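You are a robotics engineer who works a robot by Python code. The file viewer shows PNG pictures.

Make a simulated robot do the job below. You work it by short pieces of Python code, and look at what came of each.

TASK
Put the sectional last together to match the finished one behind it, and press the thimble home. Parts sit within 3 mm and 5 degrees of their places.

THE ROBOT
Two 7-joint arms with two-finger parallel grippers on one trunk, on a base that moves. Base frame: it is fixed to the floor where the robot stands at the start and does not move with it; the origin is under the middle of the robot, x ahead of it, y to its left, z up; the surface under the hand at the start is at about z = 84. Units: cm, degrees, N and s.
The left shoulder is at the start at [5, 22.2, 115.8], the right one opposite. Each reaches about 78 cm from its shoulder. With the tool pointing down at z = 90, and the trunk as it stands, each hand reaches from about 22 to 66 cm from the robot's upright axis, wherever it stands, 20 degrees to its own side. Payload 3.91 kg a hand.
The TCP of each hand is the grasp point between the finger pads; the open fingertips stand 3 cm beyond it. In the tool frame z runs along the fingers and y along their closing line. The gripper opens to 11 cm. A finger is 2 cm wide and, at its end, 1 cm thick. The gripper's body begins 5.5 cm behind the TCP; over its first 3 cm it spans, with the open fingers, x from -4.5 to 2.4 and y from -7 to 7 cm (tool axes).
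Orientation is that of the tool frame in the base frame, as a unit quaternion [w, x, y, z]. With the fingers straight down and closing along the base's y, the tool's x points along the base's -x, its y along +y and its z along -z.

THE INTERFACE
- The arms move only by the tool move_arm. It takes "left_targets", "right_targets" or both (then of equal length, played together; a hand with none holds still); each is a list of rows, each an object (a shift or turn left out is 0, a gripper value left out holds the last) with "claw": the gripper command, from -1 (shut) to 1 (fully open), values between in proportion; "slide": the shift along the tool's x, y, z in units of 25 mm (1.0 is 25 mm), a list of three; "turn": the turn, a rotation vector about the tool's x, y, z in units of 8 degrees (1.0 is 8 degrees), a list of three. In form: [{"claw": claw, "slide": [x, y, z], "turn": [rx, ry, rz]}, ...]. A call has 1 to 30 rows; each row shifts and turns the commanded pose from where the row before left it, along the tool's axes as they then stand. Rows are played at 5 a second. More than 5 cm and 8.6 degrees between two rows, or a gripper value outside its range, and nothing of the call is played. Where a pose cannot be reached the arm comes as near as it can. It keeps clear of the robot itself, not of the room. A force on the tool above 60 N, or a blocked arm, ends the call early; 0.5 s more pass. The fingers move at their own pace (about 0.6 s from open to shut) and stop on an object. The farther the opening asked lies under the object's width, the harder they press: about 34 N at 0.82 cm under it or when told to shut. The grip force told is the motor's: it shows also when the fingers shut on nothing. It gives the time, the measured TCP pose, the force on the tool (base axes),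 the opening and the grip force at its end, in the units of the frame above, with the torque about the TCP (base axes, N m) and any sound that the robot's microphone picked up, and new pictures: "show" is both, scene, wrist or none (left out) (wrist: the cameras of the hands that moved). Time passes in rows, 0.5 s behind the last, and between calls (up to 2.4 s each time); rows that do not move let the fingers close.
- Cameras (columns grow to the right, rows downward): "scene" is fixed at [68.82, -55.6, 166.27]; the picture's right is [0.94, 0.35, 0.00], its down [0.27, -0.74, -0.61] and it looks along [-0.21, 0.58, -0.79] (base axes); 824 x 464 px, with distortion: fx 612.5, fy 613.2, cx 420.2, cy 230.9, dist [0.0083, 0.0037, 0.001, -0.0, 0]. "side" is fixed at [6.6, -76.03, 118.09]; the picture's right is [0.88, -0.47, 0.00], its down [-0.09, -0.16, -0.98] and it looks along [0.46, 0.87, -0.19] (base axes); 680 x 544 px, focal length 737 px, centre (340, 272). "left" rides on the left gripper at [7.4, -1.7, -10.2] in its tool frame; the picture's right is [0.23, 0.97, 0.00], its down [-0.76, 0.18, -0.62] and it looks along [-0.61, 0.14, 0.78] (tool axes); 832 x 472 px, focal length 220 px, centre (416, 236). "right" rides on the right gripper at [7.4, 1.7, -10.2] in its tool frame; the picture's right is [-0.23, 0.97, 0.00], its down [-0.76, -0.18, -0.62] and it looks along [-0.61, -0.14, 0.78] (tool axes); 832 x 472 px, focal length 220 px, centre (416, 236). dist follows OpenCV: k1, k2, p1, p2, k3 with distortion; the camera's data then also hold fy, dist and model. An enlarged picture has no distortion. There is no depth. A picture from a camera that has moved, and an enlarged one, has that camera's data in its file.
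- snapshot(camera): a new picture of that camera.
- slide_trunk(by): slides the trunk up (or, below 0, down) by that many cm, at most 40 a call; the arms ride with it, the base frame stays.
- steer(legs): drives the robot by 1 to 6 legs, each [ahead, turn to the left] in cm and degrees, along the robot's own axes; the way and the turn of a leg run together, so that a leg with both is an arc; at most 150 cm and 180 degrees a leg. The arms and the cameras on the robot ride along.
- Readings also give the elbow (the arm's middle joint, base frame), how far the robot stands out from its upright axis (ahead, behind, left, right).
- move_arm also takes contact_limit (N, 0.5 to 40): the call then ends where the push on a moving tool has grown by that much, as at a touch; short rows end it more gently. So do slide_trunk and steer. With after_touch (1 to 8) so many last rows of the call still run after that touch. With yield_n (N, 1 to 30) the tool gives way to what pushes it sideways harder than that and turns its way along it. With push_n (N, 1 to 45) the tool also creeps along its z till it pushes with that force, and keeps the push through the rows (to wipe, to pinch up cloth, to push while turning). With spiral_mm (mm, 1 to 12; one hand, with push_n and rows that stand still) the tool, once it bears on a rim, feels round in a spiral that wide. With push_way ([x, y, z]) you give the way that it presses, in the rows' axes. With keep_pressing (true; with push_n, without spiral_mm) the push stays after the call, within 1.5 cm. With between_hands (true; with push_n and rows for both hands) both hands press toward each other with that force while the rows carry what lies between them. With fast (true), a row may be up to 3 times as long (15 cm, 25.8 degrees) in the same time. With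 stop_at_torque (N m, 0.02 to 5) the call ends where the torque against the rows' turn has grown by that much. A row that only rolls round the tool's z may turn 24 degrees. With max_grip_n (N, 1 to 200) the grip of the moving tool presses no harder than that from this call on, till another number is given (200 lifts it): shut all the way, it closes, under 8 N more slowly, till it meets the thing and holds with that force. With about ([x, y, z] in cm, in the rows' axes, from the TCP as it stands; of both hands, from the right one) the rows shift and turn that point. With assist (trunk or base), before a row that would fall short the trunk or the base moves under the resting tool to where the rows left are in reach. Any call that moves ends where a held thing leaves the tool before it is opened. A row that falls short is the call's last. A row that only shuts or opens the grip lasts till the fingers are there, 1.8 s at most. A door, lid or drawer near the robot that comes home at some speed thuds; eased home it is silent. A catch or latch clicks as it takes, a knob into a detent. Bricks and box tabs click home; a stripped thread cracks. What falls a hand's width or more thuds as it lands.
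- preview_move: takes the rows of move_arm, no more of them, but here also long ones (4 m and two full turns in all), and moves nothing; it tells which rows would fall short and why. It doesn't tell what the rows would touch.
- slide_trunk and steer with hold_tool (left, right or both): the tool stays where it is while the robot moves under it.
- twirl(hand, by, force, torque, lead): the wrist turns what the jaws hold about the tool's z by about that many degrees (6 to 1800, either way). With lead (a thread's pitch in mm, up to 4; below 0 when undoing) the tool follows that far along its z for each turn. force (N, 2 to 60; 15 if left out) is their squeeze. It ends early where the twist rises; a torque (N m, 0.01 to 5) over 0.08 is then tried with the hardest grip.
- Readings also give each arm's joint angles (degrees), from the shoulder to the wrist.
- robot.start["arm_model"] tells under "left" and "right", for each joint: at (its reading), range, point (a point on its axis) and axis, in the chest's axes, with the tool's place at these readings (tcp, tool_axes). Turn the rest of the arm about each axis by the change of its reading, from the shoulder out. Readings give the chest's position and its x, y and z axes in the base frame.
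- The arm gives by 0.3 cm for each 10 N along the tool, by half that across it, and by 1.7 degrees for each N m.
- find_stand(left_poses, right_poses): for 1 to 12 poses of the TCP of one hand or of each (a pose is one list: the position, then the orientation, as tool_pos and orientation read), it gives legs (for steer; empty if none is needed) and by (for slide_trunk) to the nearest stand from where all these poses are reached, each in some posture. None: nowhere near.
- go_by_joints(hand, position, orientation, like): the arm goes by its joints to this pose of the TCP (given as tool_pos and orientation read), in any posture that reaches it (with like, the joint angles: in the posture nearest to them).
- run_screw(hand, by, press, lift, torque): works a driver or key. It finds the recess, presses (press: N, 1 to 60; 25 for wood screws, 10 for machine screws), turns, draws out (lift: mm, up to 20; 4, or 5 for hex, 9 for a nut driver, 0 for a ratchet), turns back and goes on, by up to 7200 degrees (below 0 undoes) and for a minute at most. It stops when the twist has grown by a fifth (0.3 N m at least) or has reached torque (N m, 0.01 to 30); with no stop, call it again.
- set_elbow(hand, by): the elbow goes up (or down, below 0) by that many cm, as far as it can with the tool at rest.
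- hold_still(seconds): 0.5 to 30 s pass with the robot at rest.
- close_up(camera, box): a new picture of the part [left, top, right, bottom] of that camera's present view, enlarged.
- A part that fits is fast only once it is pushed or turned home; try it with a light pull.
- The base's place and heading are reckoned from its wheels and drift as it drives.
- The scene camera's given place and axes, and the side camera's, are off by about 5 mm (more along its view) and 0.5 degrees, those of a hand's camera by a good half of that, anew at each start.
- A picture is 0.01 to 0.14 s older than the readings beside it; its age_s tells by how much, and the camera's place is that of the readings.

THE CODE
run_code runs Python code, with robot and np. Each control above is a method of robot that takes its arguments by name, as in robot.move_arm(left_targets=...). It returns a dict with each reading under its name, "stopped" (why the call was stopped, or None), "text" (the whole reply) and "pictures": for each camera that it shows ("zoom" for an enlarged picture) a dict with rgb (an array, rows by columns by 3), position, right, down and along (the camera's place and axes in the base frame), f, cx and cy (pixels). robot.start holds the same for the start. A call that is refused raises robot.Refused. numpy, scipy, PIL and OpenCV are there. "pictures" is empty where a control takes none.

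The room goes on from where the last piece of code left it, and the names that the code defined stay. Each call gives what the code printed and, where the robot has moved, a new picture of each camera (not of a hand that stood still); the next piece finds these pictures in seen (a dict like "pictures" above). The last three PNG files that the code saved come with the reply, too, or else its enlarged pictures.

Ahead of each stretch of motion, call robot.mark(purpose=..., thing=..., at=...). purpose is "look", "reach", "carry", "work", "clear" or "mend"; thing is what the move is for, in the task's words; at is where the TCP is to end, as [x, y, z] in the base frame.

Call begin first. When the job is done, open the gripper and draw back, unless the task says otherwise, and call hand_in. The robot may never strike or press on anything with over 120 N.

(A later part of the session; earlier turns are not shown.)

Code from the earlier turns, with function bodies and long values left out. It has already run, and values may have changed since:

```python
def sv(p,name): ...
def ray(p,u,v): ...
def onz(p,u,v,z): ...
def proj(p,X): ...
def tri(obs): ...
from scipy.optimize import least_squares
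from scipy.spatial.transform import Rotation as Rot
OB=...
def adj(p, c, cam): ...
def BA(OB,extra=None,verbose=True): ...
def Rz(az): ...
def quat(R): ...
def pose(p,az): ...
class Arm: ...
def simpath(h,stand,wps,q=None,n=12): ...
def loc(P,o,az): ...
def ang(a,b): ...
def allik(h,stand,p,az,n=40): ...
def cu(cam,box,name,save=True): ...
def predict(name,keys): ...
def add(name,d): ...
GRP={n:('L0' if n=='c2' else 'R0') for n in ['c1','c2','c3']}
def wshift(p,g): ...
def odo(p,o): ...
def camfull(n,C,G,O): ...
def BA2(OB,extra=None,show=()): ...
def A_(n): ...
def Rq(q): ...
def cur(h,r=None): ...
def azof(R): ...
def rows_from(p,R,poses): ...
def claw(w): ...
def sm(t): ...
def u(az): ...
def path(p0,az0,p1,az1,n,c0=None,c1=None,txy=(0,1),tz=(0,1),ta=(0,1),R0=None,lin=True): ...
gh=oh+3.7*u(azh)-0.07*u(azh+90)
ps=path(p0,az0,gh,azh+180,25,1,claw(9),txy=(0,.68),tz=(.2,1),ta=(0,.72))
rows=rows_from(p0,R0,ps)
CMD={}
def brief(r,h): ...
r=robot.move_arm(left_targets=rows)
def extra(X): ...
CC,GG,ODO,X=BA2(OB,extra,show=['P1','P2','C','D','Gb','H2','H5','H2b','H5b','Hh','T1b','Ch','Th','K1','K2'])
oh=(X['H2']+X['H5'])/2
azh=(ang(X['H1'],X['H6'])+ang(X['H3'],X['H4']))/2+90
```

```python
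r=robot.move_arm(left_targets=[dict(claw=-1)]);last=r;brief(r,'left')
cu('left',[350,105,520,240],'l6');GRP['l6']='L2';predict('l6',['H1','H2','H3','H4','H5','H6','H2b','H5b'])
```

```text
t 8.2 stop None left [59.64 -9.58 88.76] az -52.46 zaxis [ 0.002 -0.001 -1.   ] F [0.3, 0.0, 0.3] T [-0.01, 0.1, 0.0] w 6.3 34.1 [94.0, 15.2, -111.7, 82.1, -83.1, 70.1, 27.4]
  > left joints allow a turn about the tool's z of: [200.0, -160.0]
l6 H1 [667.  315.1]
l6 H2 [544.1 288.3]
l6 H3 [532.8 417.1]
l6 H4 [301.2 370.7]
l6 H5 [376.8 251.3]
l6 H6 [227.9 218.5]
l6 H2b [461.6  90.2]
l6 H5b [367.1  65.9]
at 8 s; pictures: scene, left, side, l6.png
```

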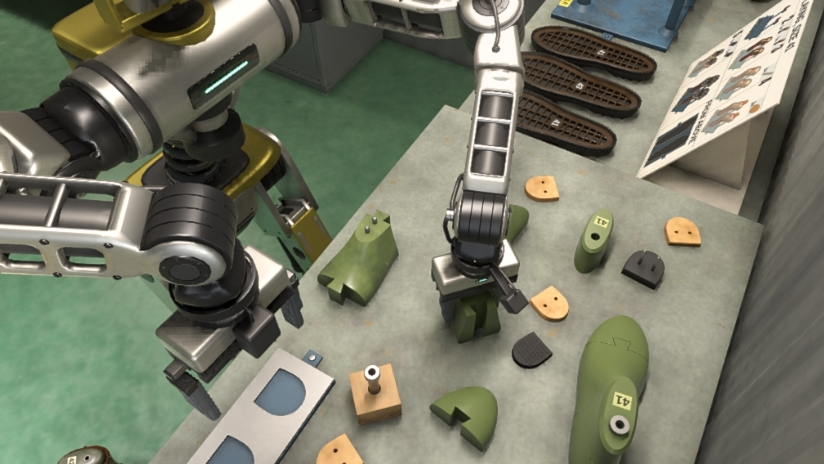

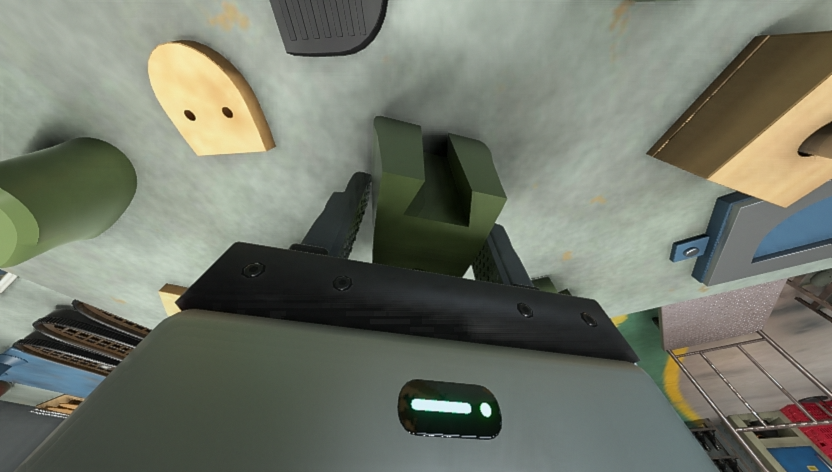

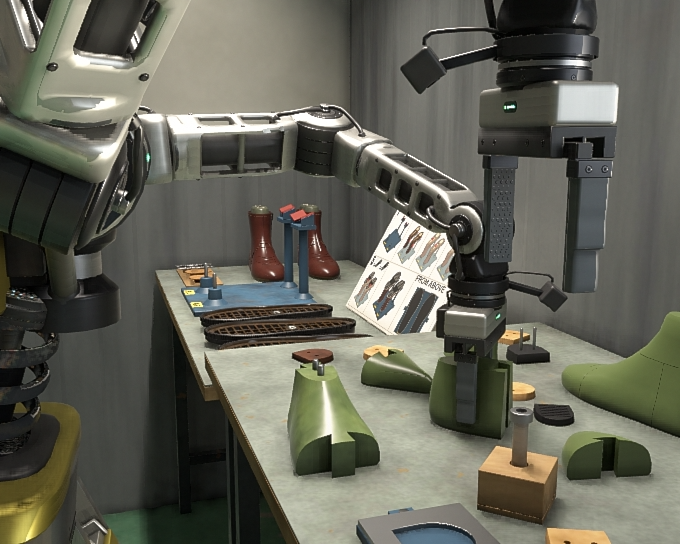

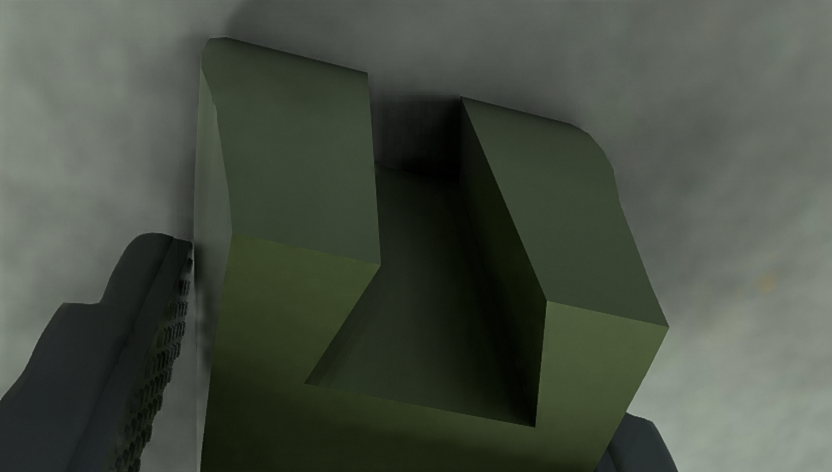

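```python
def pnp(obs,M,R0,t0,prior=None):
    # obs: {picture:{key:uv}}
    P={n:A_(n) for n in obs}
    def f(v):
        R=Rot.from_rotvec(v[3:]).as_matrix()@R0;t=t0+v[:3]
        r=[(proj(P[n],R@M[k]+t)-uv) for n in obs for k,uv in obs[n].items()]
        if prior is not None:r.append(v/prior)
        return np.concatenate(r)
    s=least_squares(f,np.zeros(6),x_scale=[1,1,1,.05,.05,.05]);v=s.x
    print('res',np.abs(s.fun).max().round(1),np.sqrt((s.fun**2).mean()).round(2))
    return Rot.from_rotvec(v[3:]).as_matrix()@R0,t0+v[:3]
def Ryaw(a): return Rot.from_euler('z',a,degrees=True).as_matrix()
def eul(R): return Rot.from_matrix(R).as_euler('ZYX',degrees=True)
ZT=83.85
oh0=np.r_[oh[:2],ZT];MH={k:loc(X[k],oh,azh) for k in ['H1','H2','H3','H4','H5','H6','Hh','H2b','H5b','H7']}
azb=np.mean([ang(X['A'],X['B'])+90,ang(X['C'],X['D'])+90,ang(X['G'],X['H'])+90,ang(X['P1'],X['P2'])]);ob=(X['E']+X['F'])/2
fx=np.mean([loc(X[k],ob,azb)[0] for k in 'ABEF']);fy=np.mean([loc(X[k],ob,azb)[1] for k in 'CDEF']);ob=ob+fx*u(azb)+fy*u(azb+90);ob0=np.r_[ob[:2],ZT]
MB={k:loc(X[k],ob,azb) for k in ['A','B','C','D','E','F','G','H','I','J','Gb','Hb','P1','P2']}
print(azb,ob0);print(MB);print(MH)
Rh,th=pnp({'l6':dict(H1=(668,326),H2=(546.5,299.5),H3=(535,427),H4=(304,382),H5=(380,264.5),H6=(233,233),H5b=(367.5,73),H2b=(461,96.5))},MH,Ryaw(azh),oh0)
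print(th,eul(Rh))
p0,R0=cur('left');Rin=R0.T@Rh;tin=R0.T@(th-p0);print(tin,eul(Rz(180).T.T@Rin))
def toolfor(Ro,to): Rt=Ro@Rin.T;return to-Rt@tin,Rt
pT,RT=toolfor(Ryaw(azb),ob0+0.045*u(azb)+[0,0,7.8+0.45]);print(pT,azof(RT),RT[:,2])
def path2(p0,R0,p1,R1,n,lift,txy=(.15,.95),tup=.35,tdn=.7,daz=None,c=None,ta=None):
    out=[];ta=ta or txy
    a0=azof(R0);a1=azof(R1)
    if daz is None:daz=(a1-a0+180)%360-180
    else:daz=daz+((a1-a0-daz+180)%360-180)
    d0=Rot.from_matrix(Rz(a0).T@R0).as_rotvec();d1=Rot.from_matrix(Rz(a1).T@R1).as_rotvec()
    for k in range(1,n+1):
        t=k/n;g=lambda w:np.clip((t-w[0])/(w[1]-w[0]),0,1);s=sm(g(txy))
        z=p0[2]+(lift-p0[2])*sm(g((0,tup)))+(p1[2]-lift)*sm(g((tdn,1)))
        out.append((np.r_[p0[:2]+(p1[:2]-p0[:2])*s,z],Rz(a0+daz*g(ta))@Rot.from_rotvec(d0+(d1-d0)*s).as_matrix(),None if c is None else c(t)))
    return out
ps=path2(*CMD['left'],pT,RT,16,98.3,txy=(.15,.92),tup=.45,tdn=.75)
for P,Q,c in ps:print(P,round(azof(Q),1))
```

```text
79.58530839792525 [42.265 -2.019 83.85 ]
{'A': array([-0.006,  2.181,  7.797]), 'B': array([-0.019, -2.287,  7.809]), 'C': array([1.481, 1.243, 7.801]), 'D': array([ 1.5  , -1.236,  7.794]), 'E': array([0.03 , 0.805, 7.791]), 'F': array([-0.005, -0.812,  7.826]), 'G': array([-12.314,   1.594,   3.666]), 'H': array([-12.329,  -0.881,   3.704]), 'I': array([-10.799,   1.175,   4.119]), 'J': array([-10.829,  -0.441,   4.179]), 'Gb': array([-12.315,   1.617,  -0.004]), 'Hb': array([-12.32 ,  -0.868,  -0.005]), 'P1': array([-3.015,  0.02 ,  9.021]), 'P2': array([-0.902,  0.023,  8.993])}
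{'H1': array([0.003, 2.174, 7.793]), 'H2': array([0.005, 0.855, 7.793]), 'H3': array([1.49 , 1.307, 7.818]), 'H4': array([ 1.494, -1.315,  7.79 ]), 'H5': array([-0.005, -0.855,  7.81 ]), 'H6': array([-0.003, -2.288,  7.8  ]), 'Hh': array([ 4.962, -0.007,  7.805]), 'H2b': array([-0.001,  0.856,  0.011]), 'H5b': array([-0.009, -0.877,  0.007]), 'H7': array([0.005, 3.042, 0.059])}
res 0.9 0.39
[ 62.14  -12.586  83.876] [127.928   0.057  -0.264]
[ 3.898 -0.146  4.891] [ 0.392 -0.047 -0.214]
[42.879  1.882 96.988] -100.80669403766389 [-0.004 -0.    -1.   ]
[59.716 -9.475 89.299] -52.2
[59.716 -9.475 90.592] -52.2
[59.6   -9.397 92.373] -54.6
[58.938 -8.95  94.338] -58.5
[57.783 -8.171 96.181] -62.4
[56.243 -7.133 97.596] -66.4
[54.427 -5.908 98.278] -70.3
[52.442 -4.569 98.3  ] -74.3
[50.397 -3.189 98.3  ] -78.2
[48.399 -1.841 98.3  ] -82.2
[46.557 -0.599 98.3  ] -86.1
[44.979  0.466 98.3  ] -90.1
[43.772  1.28  98.095] -94.0
[43.045  1.771 97.644] -98.0
[42.879  1.882 97.193] -100.8
[42.879  1.882 96.988] -100.8
at 8 s; pictures: none, as the robot has not moved
```

```python
p0,R0=cur('left')
ps=path2(p0,R0,pT,RT,16,98.4,txy=(.15,.9),tup=.45,tdn=.75);ps.append(ps[-1])
robot.mark(purpose='carry',thing='heel section of the last',at=[float(v) for v in pT])
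r=robot.move_arm(left_targets=rows_from(p0,R0,ps));last=r;brief(r,'left');CMD['left']=ps[-1][:2]
cu('left',[350,105,520,240],'l7');GRP['l7']='L3'
cu('left',[355,70,495,150],'l8');GRP['l8']='L3';predict('l8',MB)
```

```text
t 11.7 stop None left [42.7   1.92 97.12] az -100.46 zaxis [-0.003  0.    -1.   ] F [0.1, 0.5, -3.1] T [-0.02, -0.01, 0.01] w 6.3 34.4 [107.7, 38.3, -106.6, 135.7, -84.0, 76.4, 9.1]
  > left joints allow a turn about the tool's z of: [180.0, -160.0]
l8 A [634.7 378.5]
l8 B [236.7 275. ]
l8 D [305.4 443. ]
l8 E [514.8 351.3]
l8 F [371.9 311.6]
l8 P2 [476.8 261. ]
at 12 s; pictures: scene, left, side, l7.png, l8.png
```

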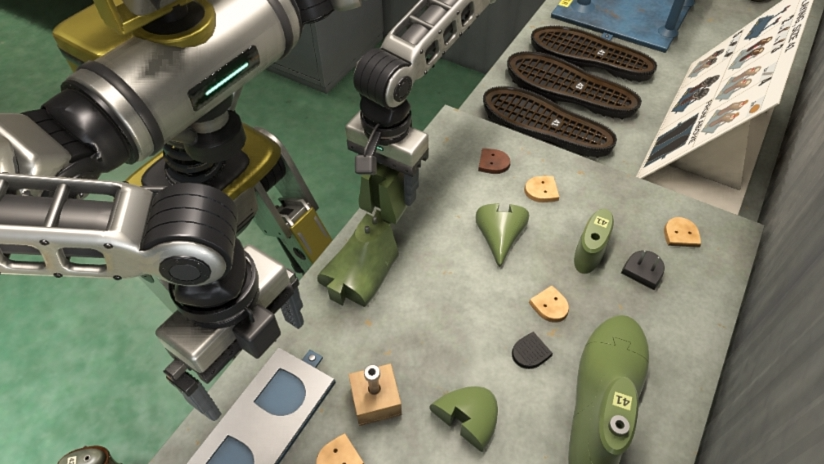

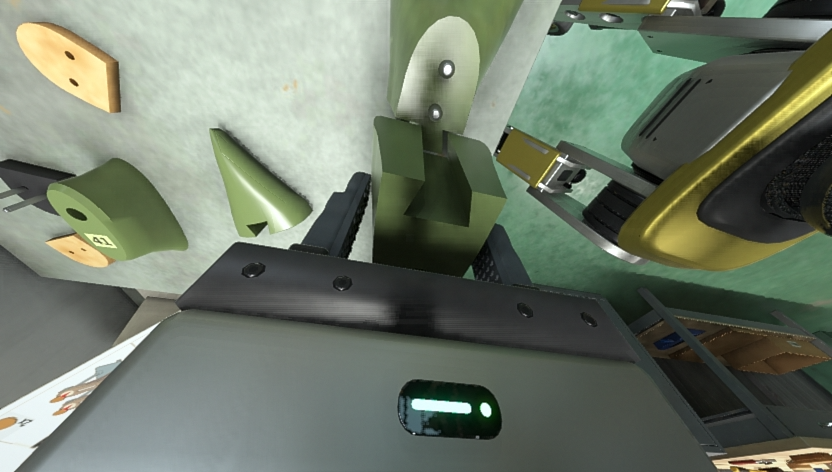

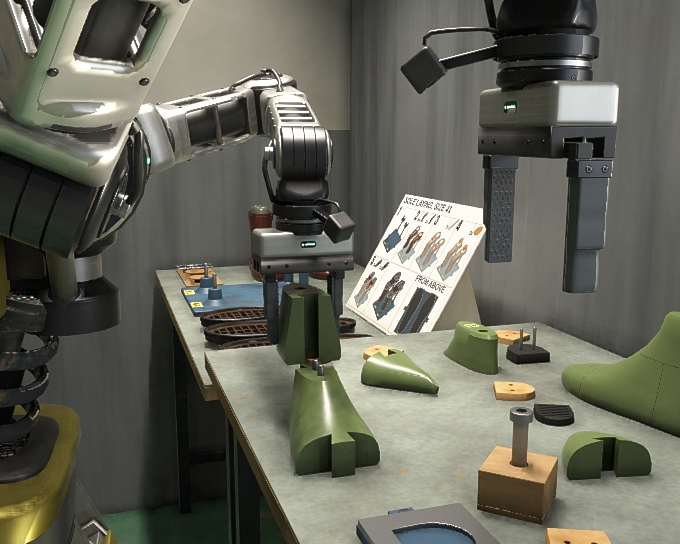

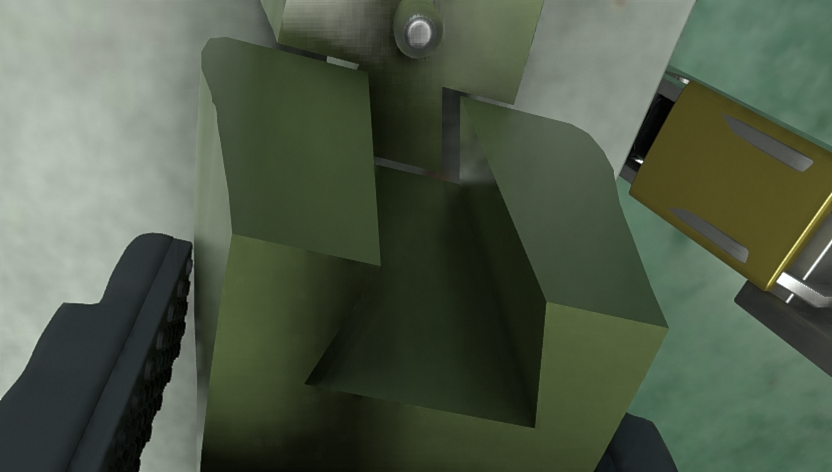

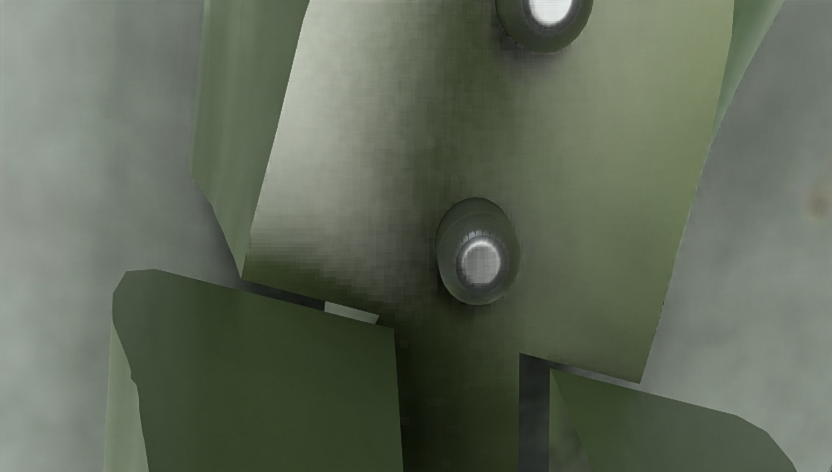

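```python
cu('side',[430,300,544,391],'d_c2')
cu('left',[40,150,200,270],'l9');GRP['l9']='L3';predict('l9',['Ch','L1','L2','L3','L4'])
cu('side',[255,320,369,411],'d_h2')
add('l8',dict(A=(640,383),B=(242,278),E=(520,353),F=(379,315),P2=(481,262)))
```

```text
l9 Ch [252.9 252.4]
l9 L1 [411.9 383.7]
l9 L2 [327.7 375.3]
l9 L3 [280.3 326.7]
l9 L4 [371.4 337.3]
at 12 s; pictures: d_c2.png, l9.png, d_h2.png
```

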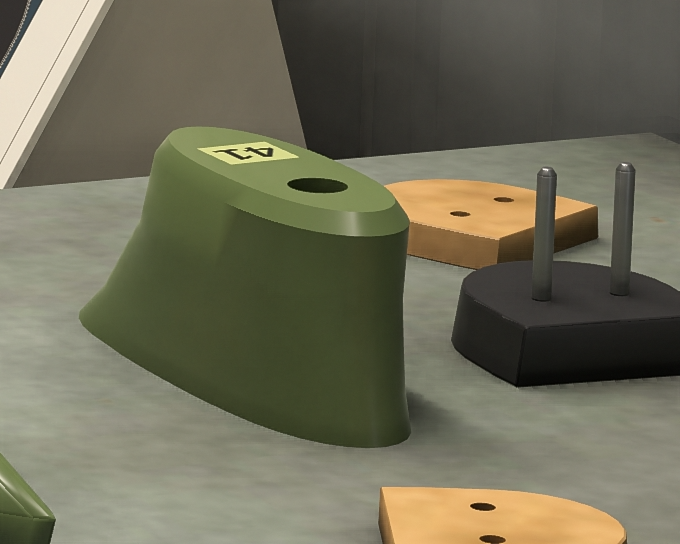

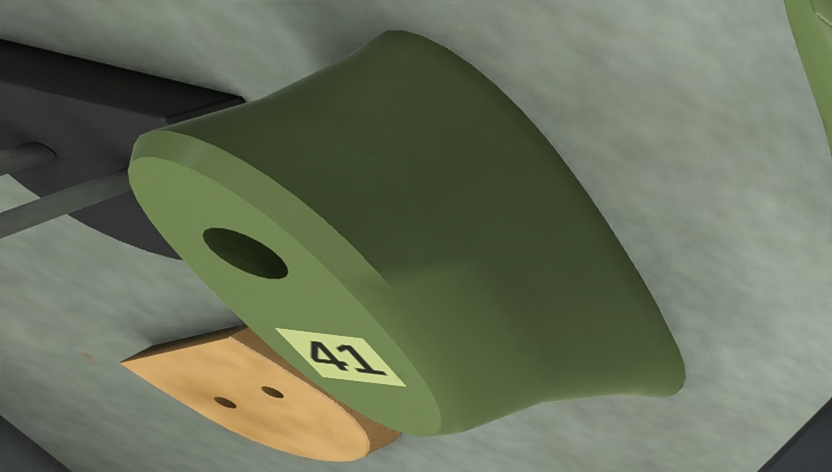

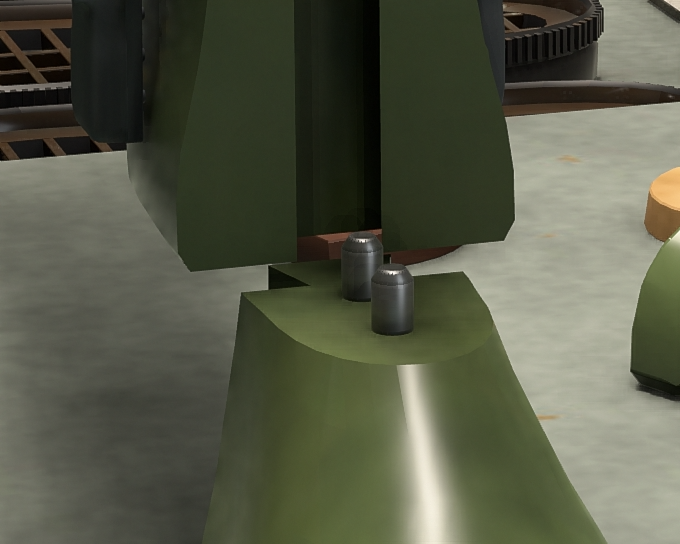

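```python
add('l9',dict(Ch=(245.5,253),L1=(406,386.5),L2=(321,377.5),L3=(274.5,328.5),L4=(365,339)))
CC,GG,ODO,X=BA2(OB,extra,show=['P1','P2','A','B','E','F','Gb','Ch'])
def bodyframe():
    global azb,ob0,MB,ZT
    ZT=np.mean([X[k][2] for k in ['Gb','Hb','T1b','T4b','H2b','H5b']])
    azb=np.mean([ang(X['A'],X['B'])+90,ang(X['C'],X['D'])+90,ang(X['G'],X['H'])+90,ang(X['P1'],X['P2'])]);ob=(X['E']+X['F'])/2
    fx=np.mean([loc(X[k],ob,azb)[0] for k in 'ABEF']);fy=np.mean([loc(X[k],ob,azb)[1] for k in 'CDEF']);ob=ob+fx*u(azb)+fy*u(azb+90);ob0=np.r_[ob[:2],ZT]
    MB={k:loc(X[k],ob,azb) for k in ['A','B','C','D','E','F','G','H','I','J','Gb','Hb','P1','P2']};print('body',ob0,azb)
bodyframe()
p0,R0=cur('left')
obsH={'l7':dict(H1=(668,327),H2=(547,300.5),H3=(535,427.5),H4=(305,383),H5=(380,265),H6=(233,234),H5b=(368,73),H2b=(461.5,96.5)),'l8':dict(H5b=(394,328),H2b=(550,368)),'d_h2':dict(H2b=(297,261),H7=(191,271))}
Rh,th=pnp(obsH,MH,R0@Rin,p0+R0@tin)
Rb=Ryaw(azb);print('heel in body',Rb.T@(th-ob0),eul(Rb.T@Rh))
Rh,th=pnp({k:obsH[k] for k in ['l7','l8']},MH,R0@Rin,p0+R0@tin);print('hand cam only',Rb.T@(th-ob0),eul(Rb.T@Rh))
```

```text
scene [ 0.227  0.089 -0.234] [-0.327  0.027  0.11 ]
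side [-0.118  0.112  0.46 ] [ 0.314  0.031 -0.033]
left [-0.114  0.134  0.544] [-0.167 -0.326 -0.285]
right [0.096 0.213 0.068] [-0.022 -0.241 -0.073]
odo [ 0.043 -0.015] -0.3432252188448651
L0 [-0.016  0.002  0.008] [ 0.005  0.03  -0.041]
L1 [ 0.01  -0.006  0.025] [-0.031 -0.049 -0.017]
L2 [-0.022  0.003 -0.011] [0.049 0.002 0.009]
L3 [ 0.017 -0.005 -0.024] [-0.036  0.013  0.053]
R0 [ 0.015 -0.004 -0.003] [-0.035  0.019  0.002]
R1 [-0.005  0.008  0.007] [ 0.008 -0.019 -0.01 ]
P1 [41.668 -4.972 92.885] {'s_bt': 0.8, 'd_bt': 0.7, 'c1': 1.0, 'c2': 0.6}
P2 [42.055 -2.903 92.862] {'s_bt': 0.2, 'd_bt': 1.3, 'c1': 2.4, 'c2': 0.6, 'l8': 0.8}
A [40.082 -1.613 91.663] {'s_bt': 0.7, 'd_bt': 0.6, 'c1': 1.1, 'c2': 0.8, 'l8': 0.6}
B [44.471 -2.437 91.675] {'s_bt': 1.5, 'd_bt': 3.7, 'c1': 1.5, 'c2': 0.7, 'l8': 0.2}
E [41.441 -1.845 91.661] {'d_bt': 0.5, 'c1': 0.8, 'c2': 0.1, 'l8': 0.2}
F [43.011 -2.155 91.686] {'s_bt': 0.7, 'c1': 1.0, 'c2': 0.7, 'l8': 0.8}
Gb [ 38.422 -13.836  83.854] {'s_bf': 0.8, 'b1': 0.5, 'c1': 0.5}
Ch [74.936  7.686 89.593] {'s_c': 0.7, 'd_c': 0.1, 'r1': 0.6, 'l9': 0.4}
body [42.224 -2.007 83.857] 79.54331606237469
res 4.5 1.33
heel in body [-0.021  0.216  8.355] [ 0.628  0.342 -0.174]
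res 1.8 0.66
hand cam only [-0.024  0.222  8.387] [ 0.541  0.258 -0.078]
at 12 s; pictures: none, as the robot has not moved
```

```python
def relmove(h,Ro,to,Rg,tg,n=2,hold=0,**kw):
    # move the hand so that the held object goes from (Ro,to) to (Rg,tg)
    p0,R0=cur(h);dR=Rg@Ro.T;p1=tg+dR@(p0-to);rv=Rot.from_matrix(dR).as_rotvec()
    ps=[(p0+(p1-p0)*k/n,Rot.from_rotvec(rv*k/n).as_matrix()@R0,None) for k in range(1,n+1)];ps+=[ps[-1]]*hold
    print('aim',p1,azof(ps[-1][1]))
    return robot.move_arm(**{h+'_targets':rows_from(p0,R0,ps)},**kw)
r=relmove('left',Rh,th,Rb,ob0+0.045*u(azb)+[0,0,7.81+.17],n=2,hold=1);last=r;brief(r,'left')
cu('left',[355,85,495,165],'l10');GRP['l10']='L4'
cu('side',[255,320,369,411],'d_h3');predict('l10',MB)
```

```text
aim [42.97   1.918 96.731] -101.00306999655642
t 12.5 stop None left [43.1   2.03 96.71] az -100.87 zaxis [-0.006  0.008 -1.   ] F [0.4, -0.2, -3.4] T [0.02, 0.02, 0.02] w 6.3 33.6 [107.2, 38.4, -107.1, 134.9, -84.2, 76.5, 7.7]
  > left joints allow a turn about the tool's z of: [180.0, -180.0]
l10 A [683.  277.7]
l10 B [273.1 173.9]
l10 C [556.7 394.8]
l10 D [342.2 346.8]
l10 E [559.7 248.8]
l10 F [413.7 210.6]
l10 P2 [524.3 154.9]
at 13 s; pictures: scene, left, side, l10.png, d_h3.png
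```

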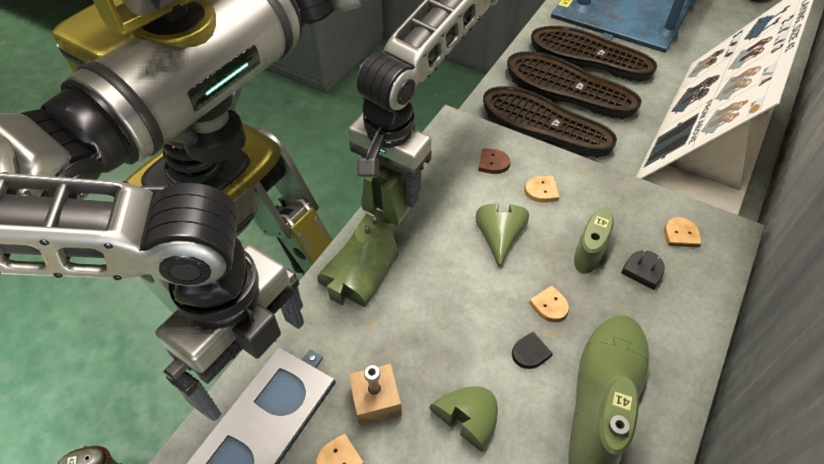

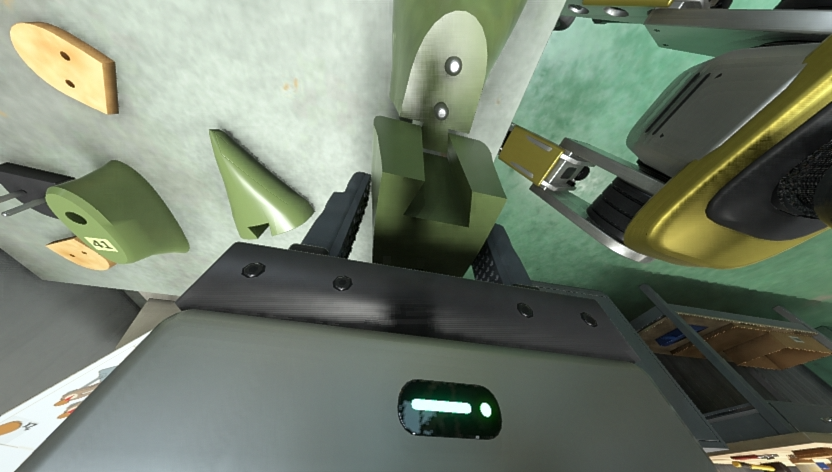

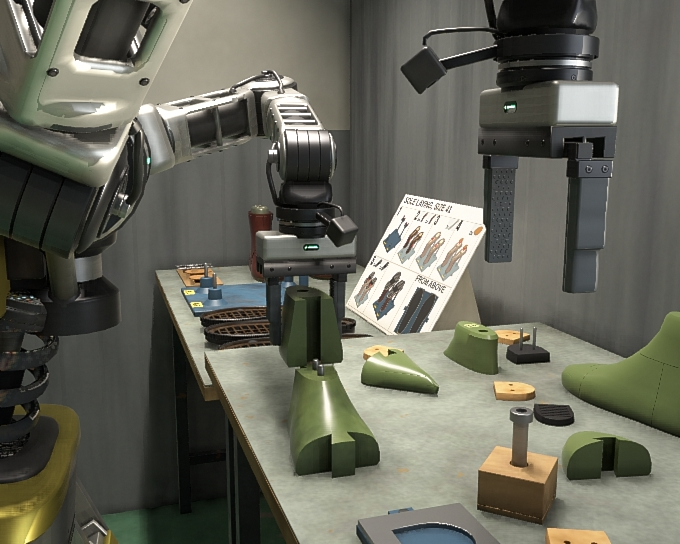

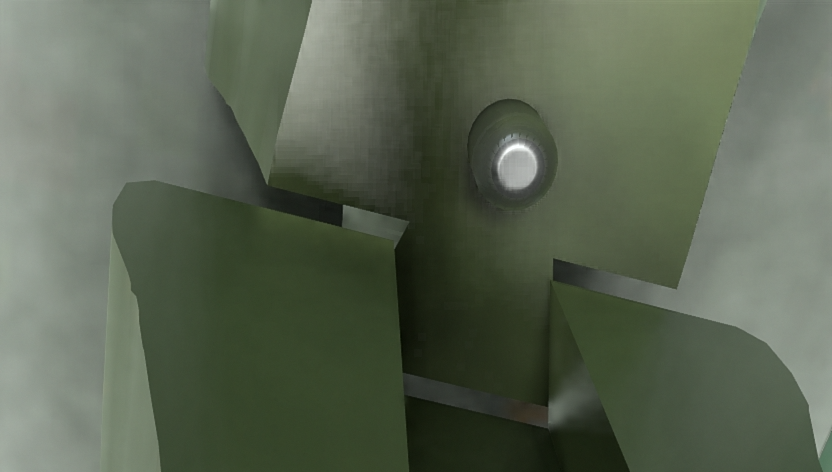

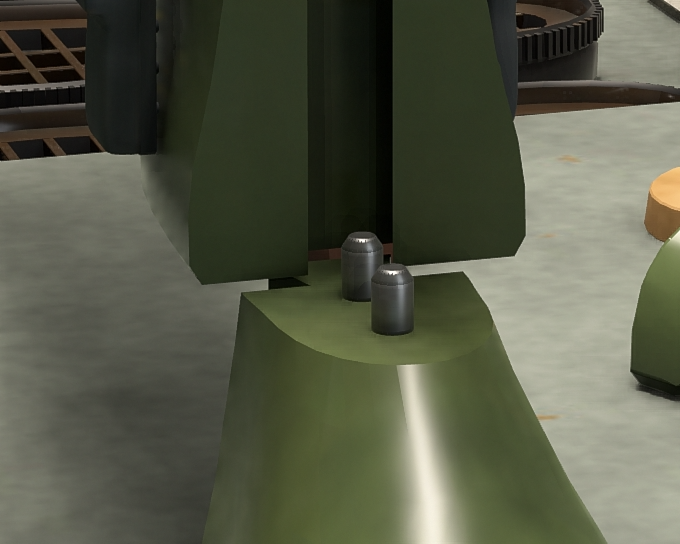

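```python
def camT(n):
    p=A_(n);return np.stack([p['right'],p['down'],p['along']],1),p['position']
Rc,tc=camT('l7');RcH=Rc.T@Rh;tcH=Rc.T@(th-tc)   # heel in the left camera's frame
def relpose(n,obs,Mt,Rt0,tt0,Rco,tco,prior=np.array([.1,.1,.05,.002,.002,.01])):
    Rt,tt=pnp({n:obs},Mt,Rt0,tt0,prior);Rc,tc=camT(n);Ro=Rc@Rco;to=tc+Rc@tco
    print('held in target',Rt.T@(to-tt),eul(Rt.T@Ro),'target',tt,eul(Rt));return Ro,to,Rt,tt
Ro,to,Rt,tt=relpose('l10',dict(A=(677,289),B=(268,184),E=(553.5,258.5),F=(409,221),P2=(517,165.5)),MB,Rb,ob0,RcH,tcH)
print([proj(A_('l10'),Ro@MH[k]+to) for k in ['H2b','H5b']])
```

```text
res 1.1 0.59
held in target [ 0.18  -0.05   8.003] [ 0.116 -0.229  0.124] target [42.271 -1.91  83.874] [79.416 -0.011  0.047]
[array([551.766, 280.126]), array([392.644, 239.848])]
at 13 s; pictures: none, as the robot has not moved
```

```python
r=relmove('left',Ro,to,Rt,tt+Rt@[0.05,0,7.81+.10],n=1,hold=1,contact_limit=3);last=r;brief(r,'left')
cu('left',[355,85,495,165],'l11');GRP['l11']='L5'
```

```text
aim [43.027  1.93  96.602] -100.98998509044097
t 13.2 stop None left [42.95  1.78 96.62] az -101.45 zaxis [-0.003 -0.003 -1.   ] F [0.0, -1.1, -3.0] T [0.0, 0.03, -0.01] w 6.3 34.3 [107.0, 38.3, -107.0, 135.2, -84.8, 76.1, 7.7]
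  > left joints allow a turn about the tool's z of: [180.0, -180.0]
at 13 s; pictures: scene, side, l11.png
```

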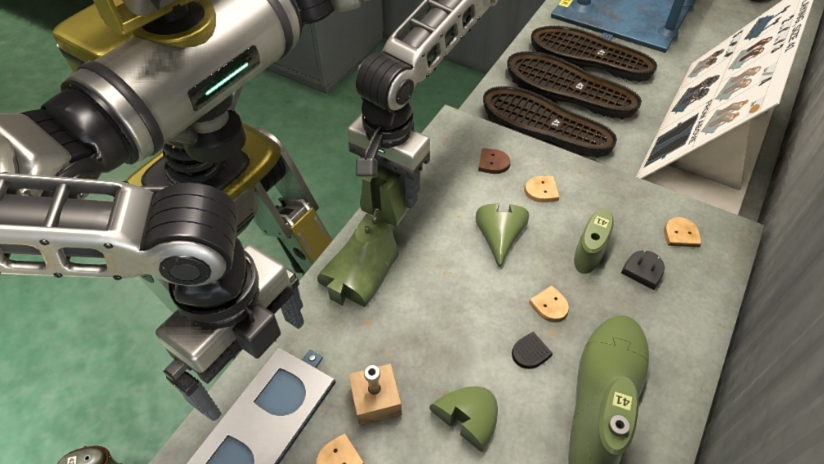

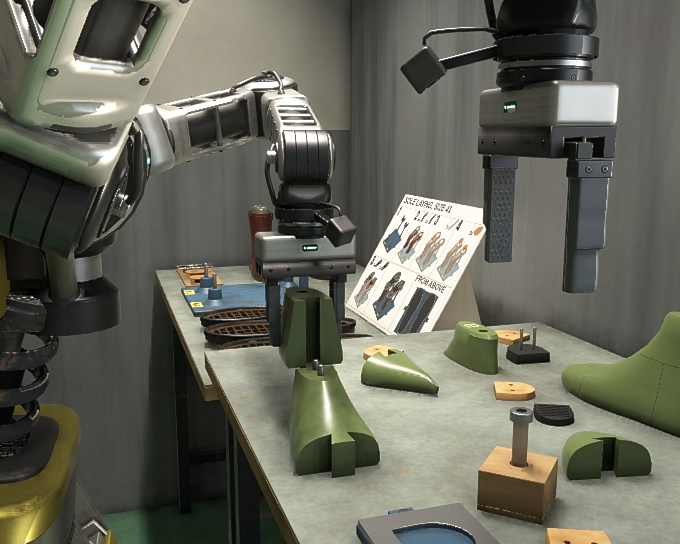

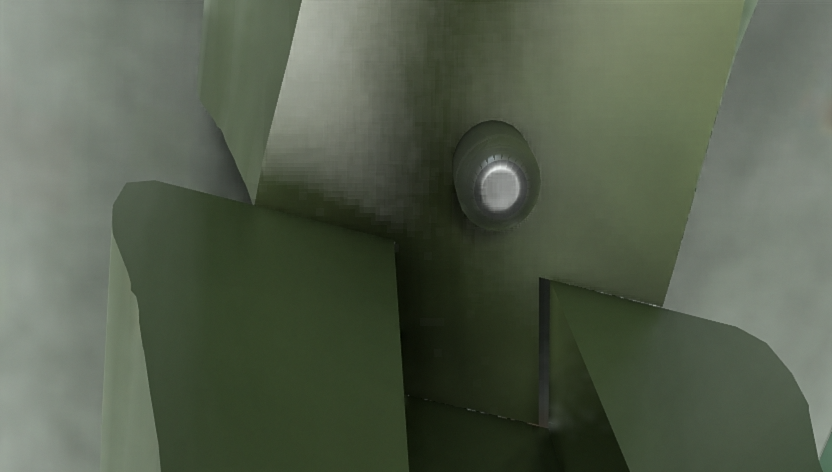

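```python
def steps(h,deltas,**kw):
    p0,R0=cur(h);ps=[];p=p0.copy()
    for d in deltas:p=p+np.array(d,float);ps.append((p,R0,None))
    return robot.move_arm(**{h+'_targets':rows_from(p0,R0,ps)},**kw)
d=Rb@np.array([0.055,-0.05,-0.04])
r=steps('left',[d]+[[0,0,-.1]]*4+[[0,0,-.25]]*3,contact_limit=3);last=r;brief(r,'left')
cu('left',[355,85,495,165],'l12');GRP['l12']='L6'
```

```text
t 15.2 stop None left [43.19  1.84 95.38] az -101.45 zaxis [-0.003 -0.003 -1.   ] F [-0.3, -0.3, -3.2] T [0.0, -0.02, -0.03] w 6.3 33.9 [105.4, 38.4, -108.3, 135.1, -87.2, 75.4, 7.8]
  > left joints allow a turn about the tool's z of: [180.0, -160.0]
at 15 s; pictures: scene, left, side, l12.png
```

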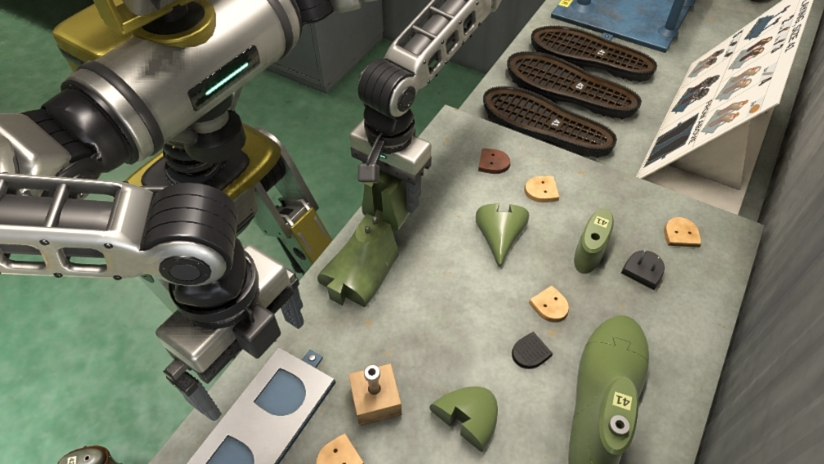

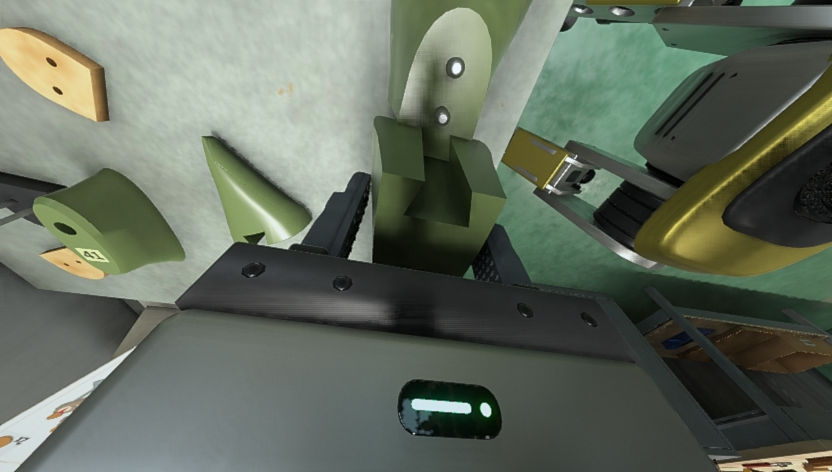

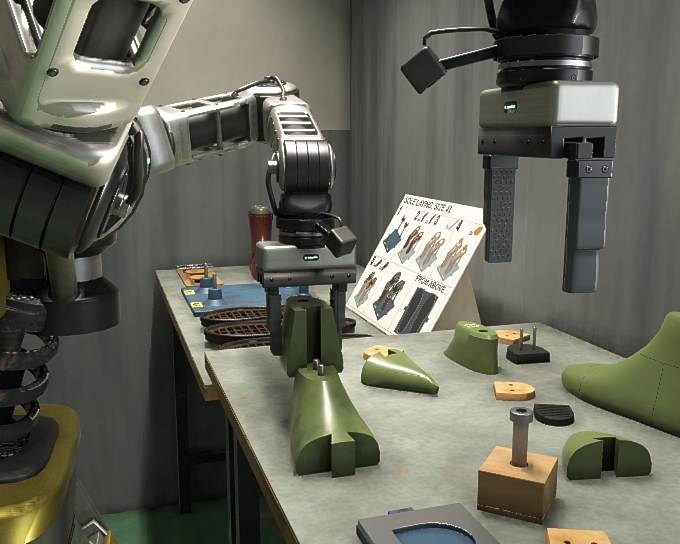

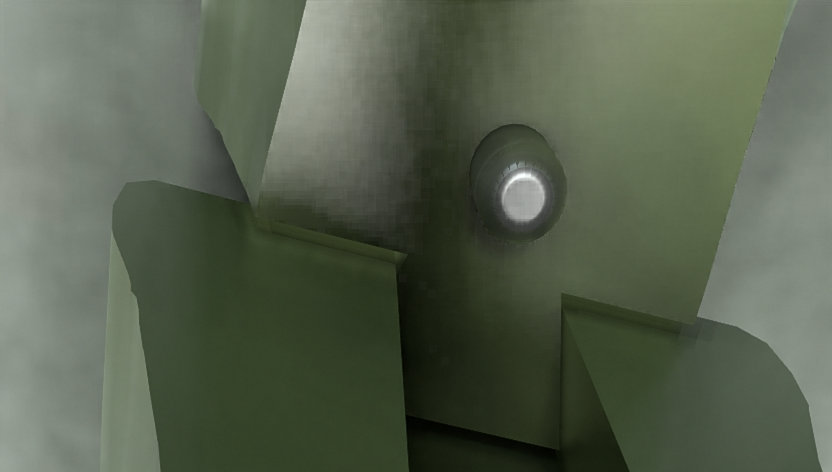

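```python
robot.mark(purpose='work',thing='heel section of the last',at=[43.15,1.85,88.7])
r=steps('left',[[0,0,-.5]]*12+[[0,0,-.25]]*2+[[0,0,-.15]]*3,contact_limit=9);last=r;brief(r,'left')
cu('left',[340,60,580,250],'l13');GRP['l13']='L7'
cu('side',[255,330,369,421],'d_h4')
```

```text
t 19.4 stop stopped in row 17 (left hand): the force on the tool changed by as much as was asked; the commanded pose now lies on the row's line, as far along as the tool got left [43.08  1.8  88.79] az -101.45 zaxis [-0.003 -0.003 -1.   ] F [0.1, -0.2, -2.2] T [-0.01, -0.01, 0.0] w 6.3 33.9 [96.3, 35.7, -115.8, 132.2, -101.2, 70.2, 10.7]
  > left joints allow a turn about the tool's z of: [180.0, -160.0]
  > stopped in row 17 (left hand): the force on the tool changed by as much as was asked; the commanded pose now lies on the row's line, as far along as the tool got
at 19 s; pictures: scene, left, side, l13.png, d_h4.png
```

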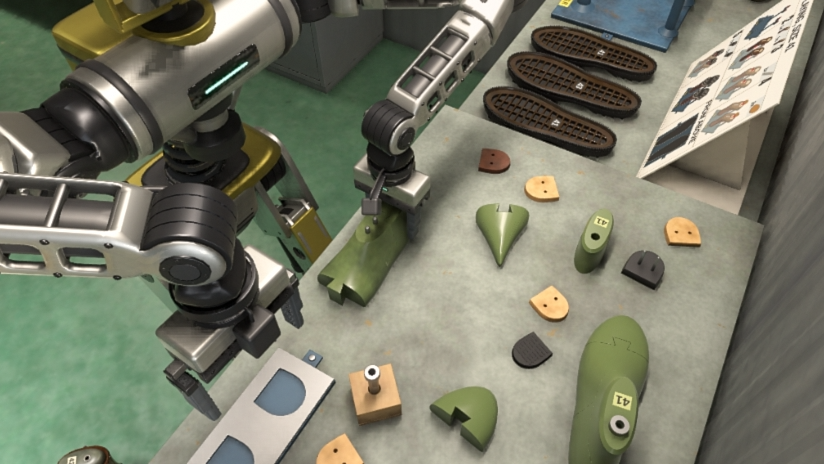

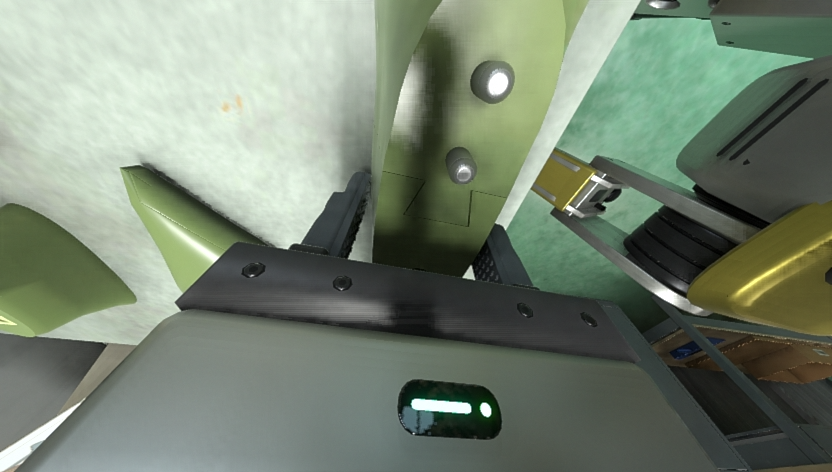

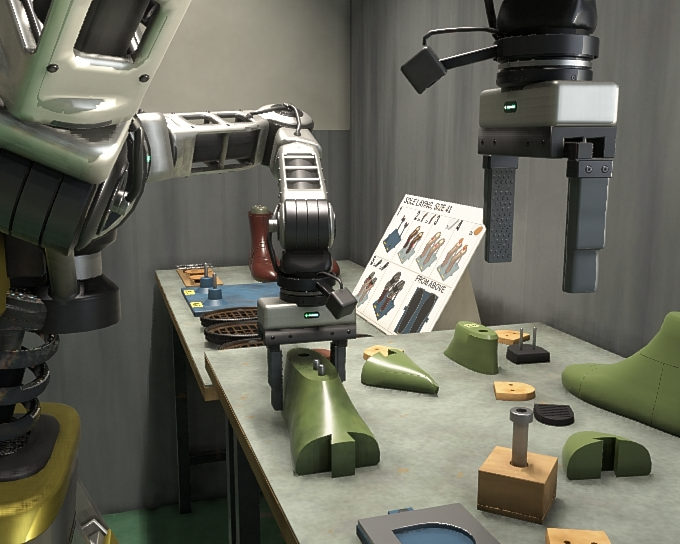

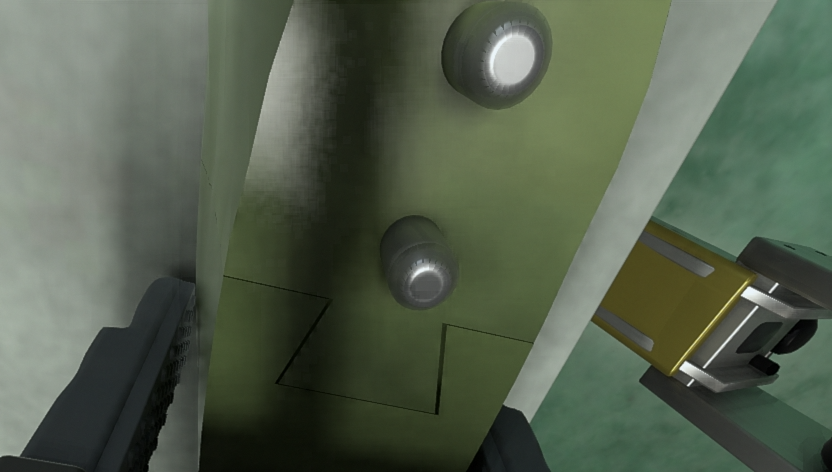

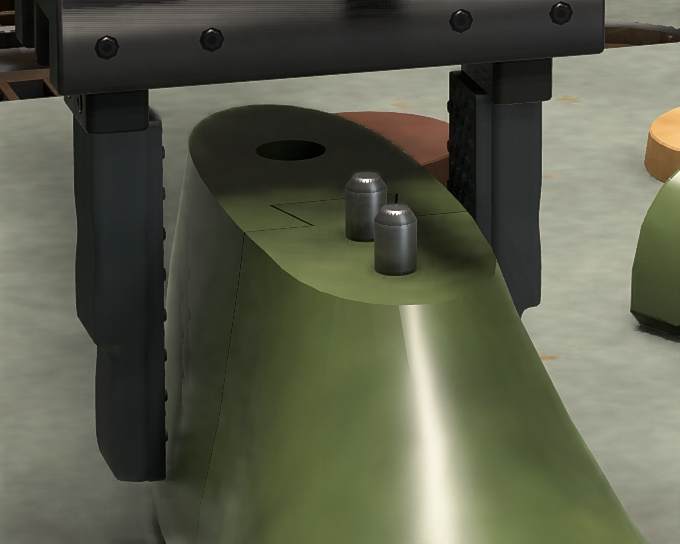

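```python
ot=(X['T1b']+X['T4b']+X['T1']+X['T4'])/4
azt=np.mean([ang(onz(A_('d_t'),117,421,ZT),onz(A_('d_t'),581,392,ZT))+90,ang(X['T2'],X['T3'])+90,ang(onz(A_('s_t'),212,197,ZT),onz(A_('s_t'),511,435,ZT))+90]);ot0=np.r_[ot[:2],ZT]
print('toe',ot0,azt)
gt=ot0+1.3*u(azt)-0.08*u(azt+90)+[0,0,3.35]
of=ob0+Rb@np.array([-10.86,0.368,0]);pt=of-1.3*u(azb)+[0,0,3.35]
def longrows(h,wps):
    p0,R0=cur(h);a=azof(R0)%360;ps=[];p=p0
    for P,az in wps:
        n=int(max(1,np.ceil(abs(az-a)/100)))
        for k in range(1,n+1):ps.append((p+(np.array(P)-p)*k/n,Rz(a+(az-a)*k/n),None))
        p=np.array(P,float);a=az
    return rows_from(p0,R0,ps)
W=[(gt+[0,0,10],azt-180),(gt,azt-180),(gt+[0,0,9],azt-180),(pt+[0,0,9],azb),(pt,azb),(pt+[0,0,14],azb),([51.5,-26.6,101],azb),([51.5,-26.6,94],azb),([51.5,-26.6,108],azb),([43.1,2.9,112],azb),([43.1,2.9,100],azb)]
print(robot.preview_move(right_targets=longrows('right',W[:8]))['text'])
azc=ang(X['Ch'],(X['L1']+X['L2']+X['L3']+X['L4'])/4);print('cone',X['Ch'],azc,ang(X['L4'],X['L1']),ang(X['L3'],X['L2']),ang(X['L1'],X['L2'])+90,ang(X['L4'],X['L3'])+90)
gc=np.r_[X['Ch'][:2],ZT+4]+2.5*u(azc)
print(robot.preview_move(left_targets=longrows('left',[([43.1,1.8,99],258.5),(gc+[0,0,8],azc+360),(gc,azc+360),(gc+[0,0,11],azc+360),([42.7,.5,99],259.5),([42.7,.5,95.6],259.5)]))['text'])
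```

```text
toe [ 63.251 -26.955  83.857] 69.7879969523405
right hand would fall short: row 2, 3, 4, 5, 6, 7, 8, 9, 10, 11 (row 2: joint 1, 2 at its end (1 is at the shoulder); short by 1.8 cm and 16.0 degrees; another posture of the arm reaches the last pose; with assist the robot looks for a place from which the rows are in reach)
cone [74.936  7.686 89.593] 82.91227125279414 82.10794683185972 83.13054269316167 82.99407443541176 82.45269719855318
every row is in reach
at 19 s; pictures: scene, side
```

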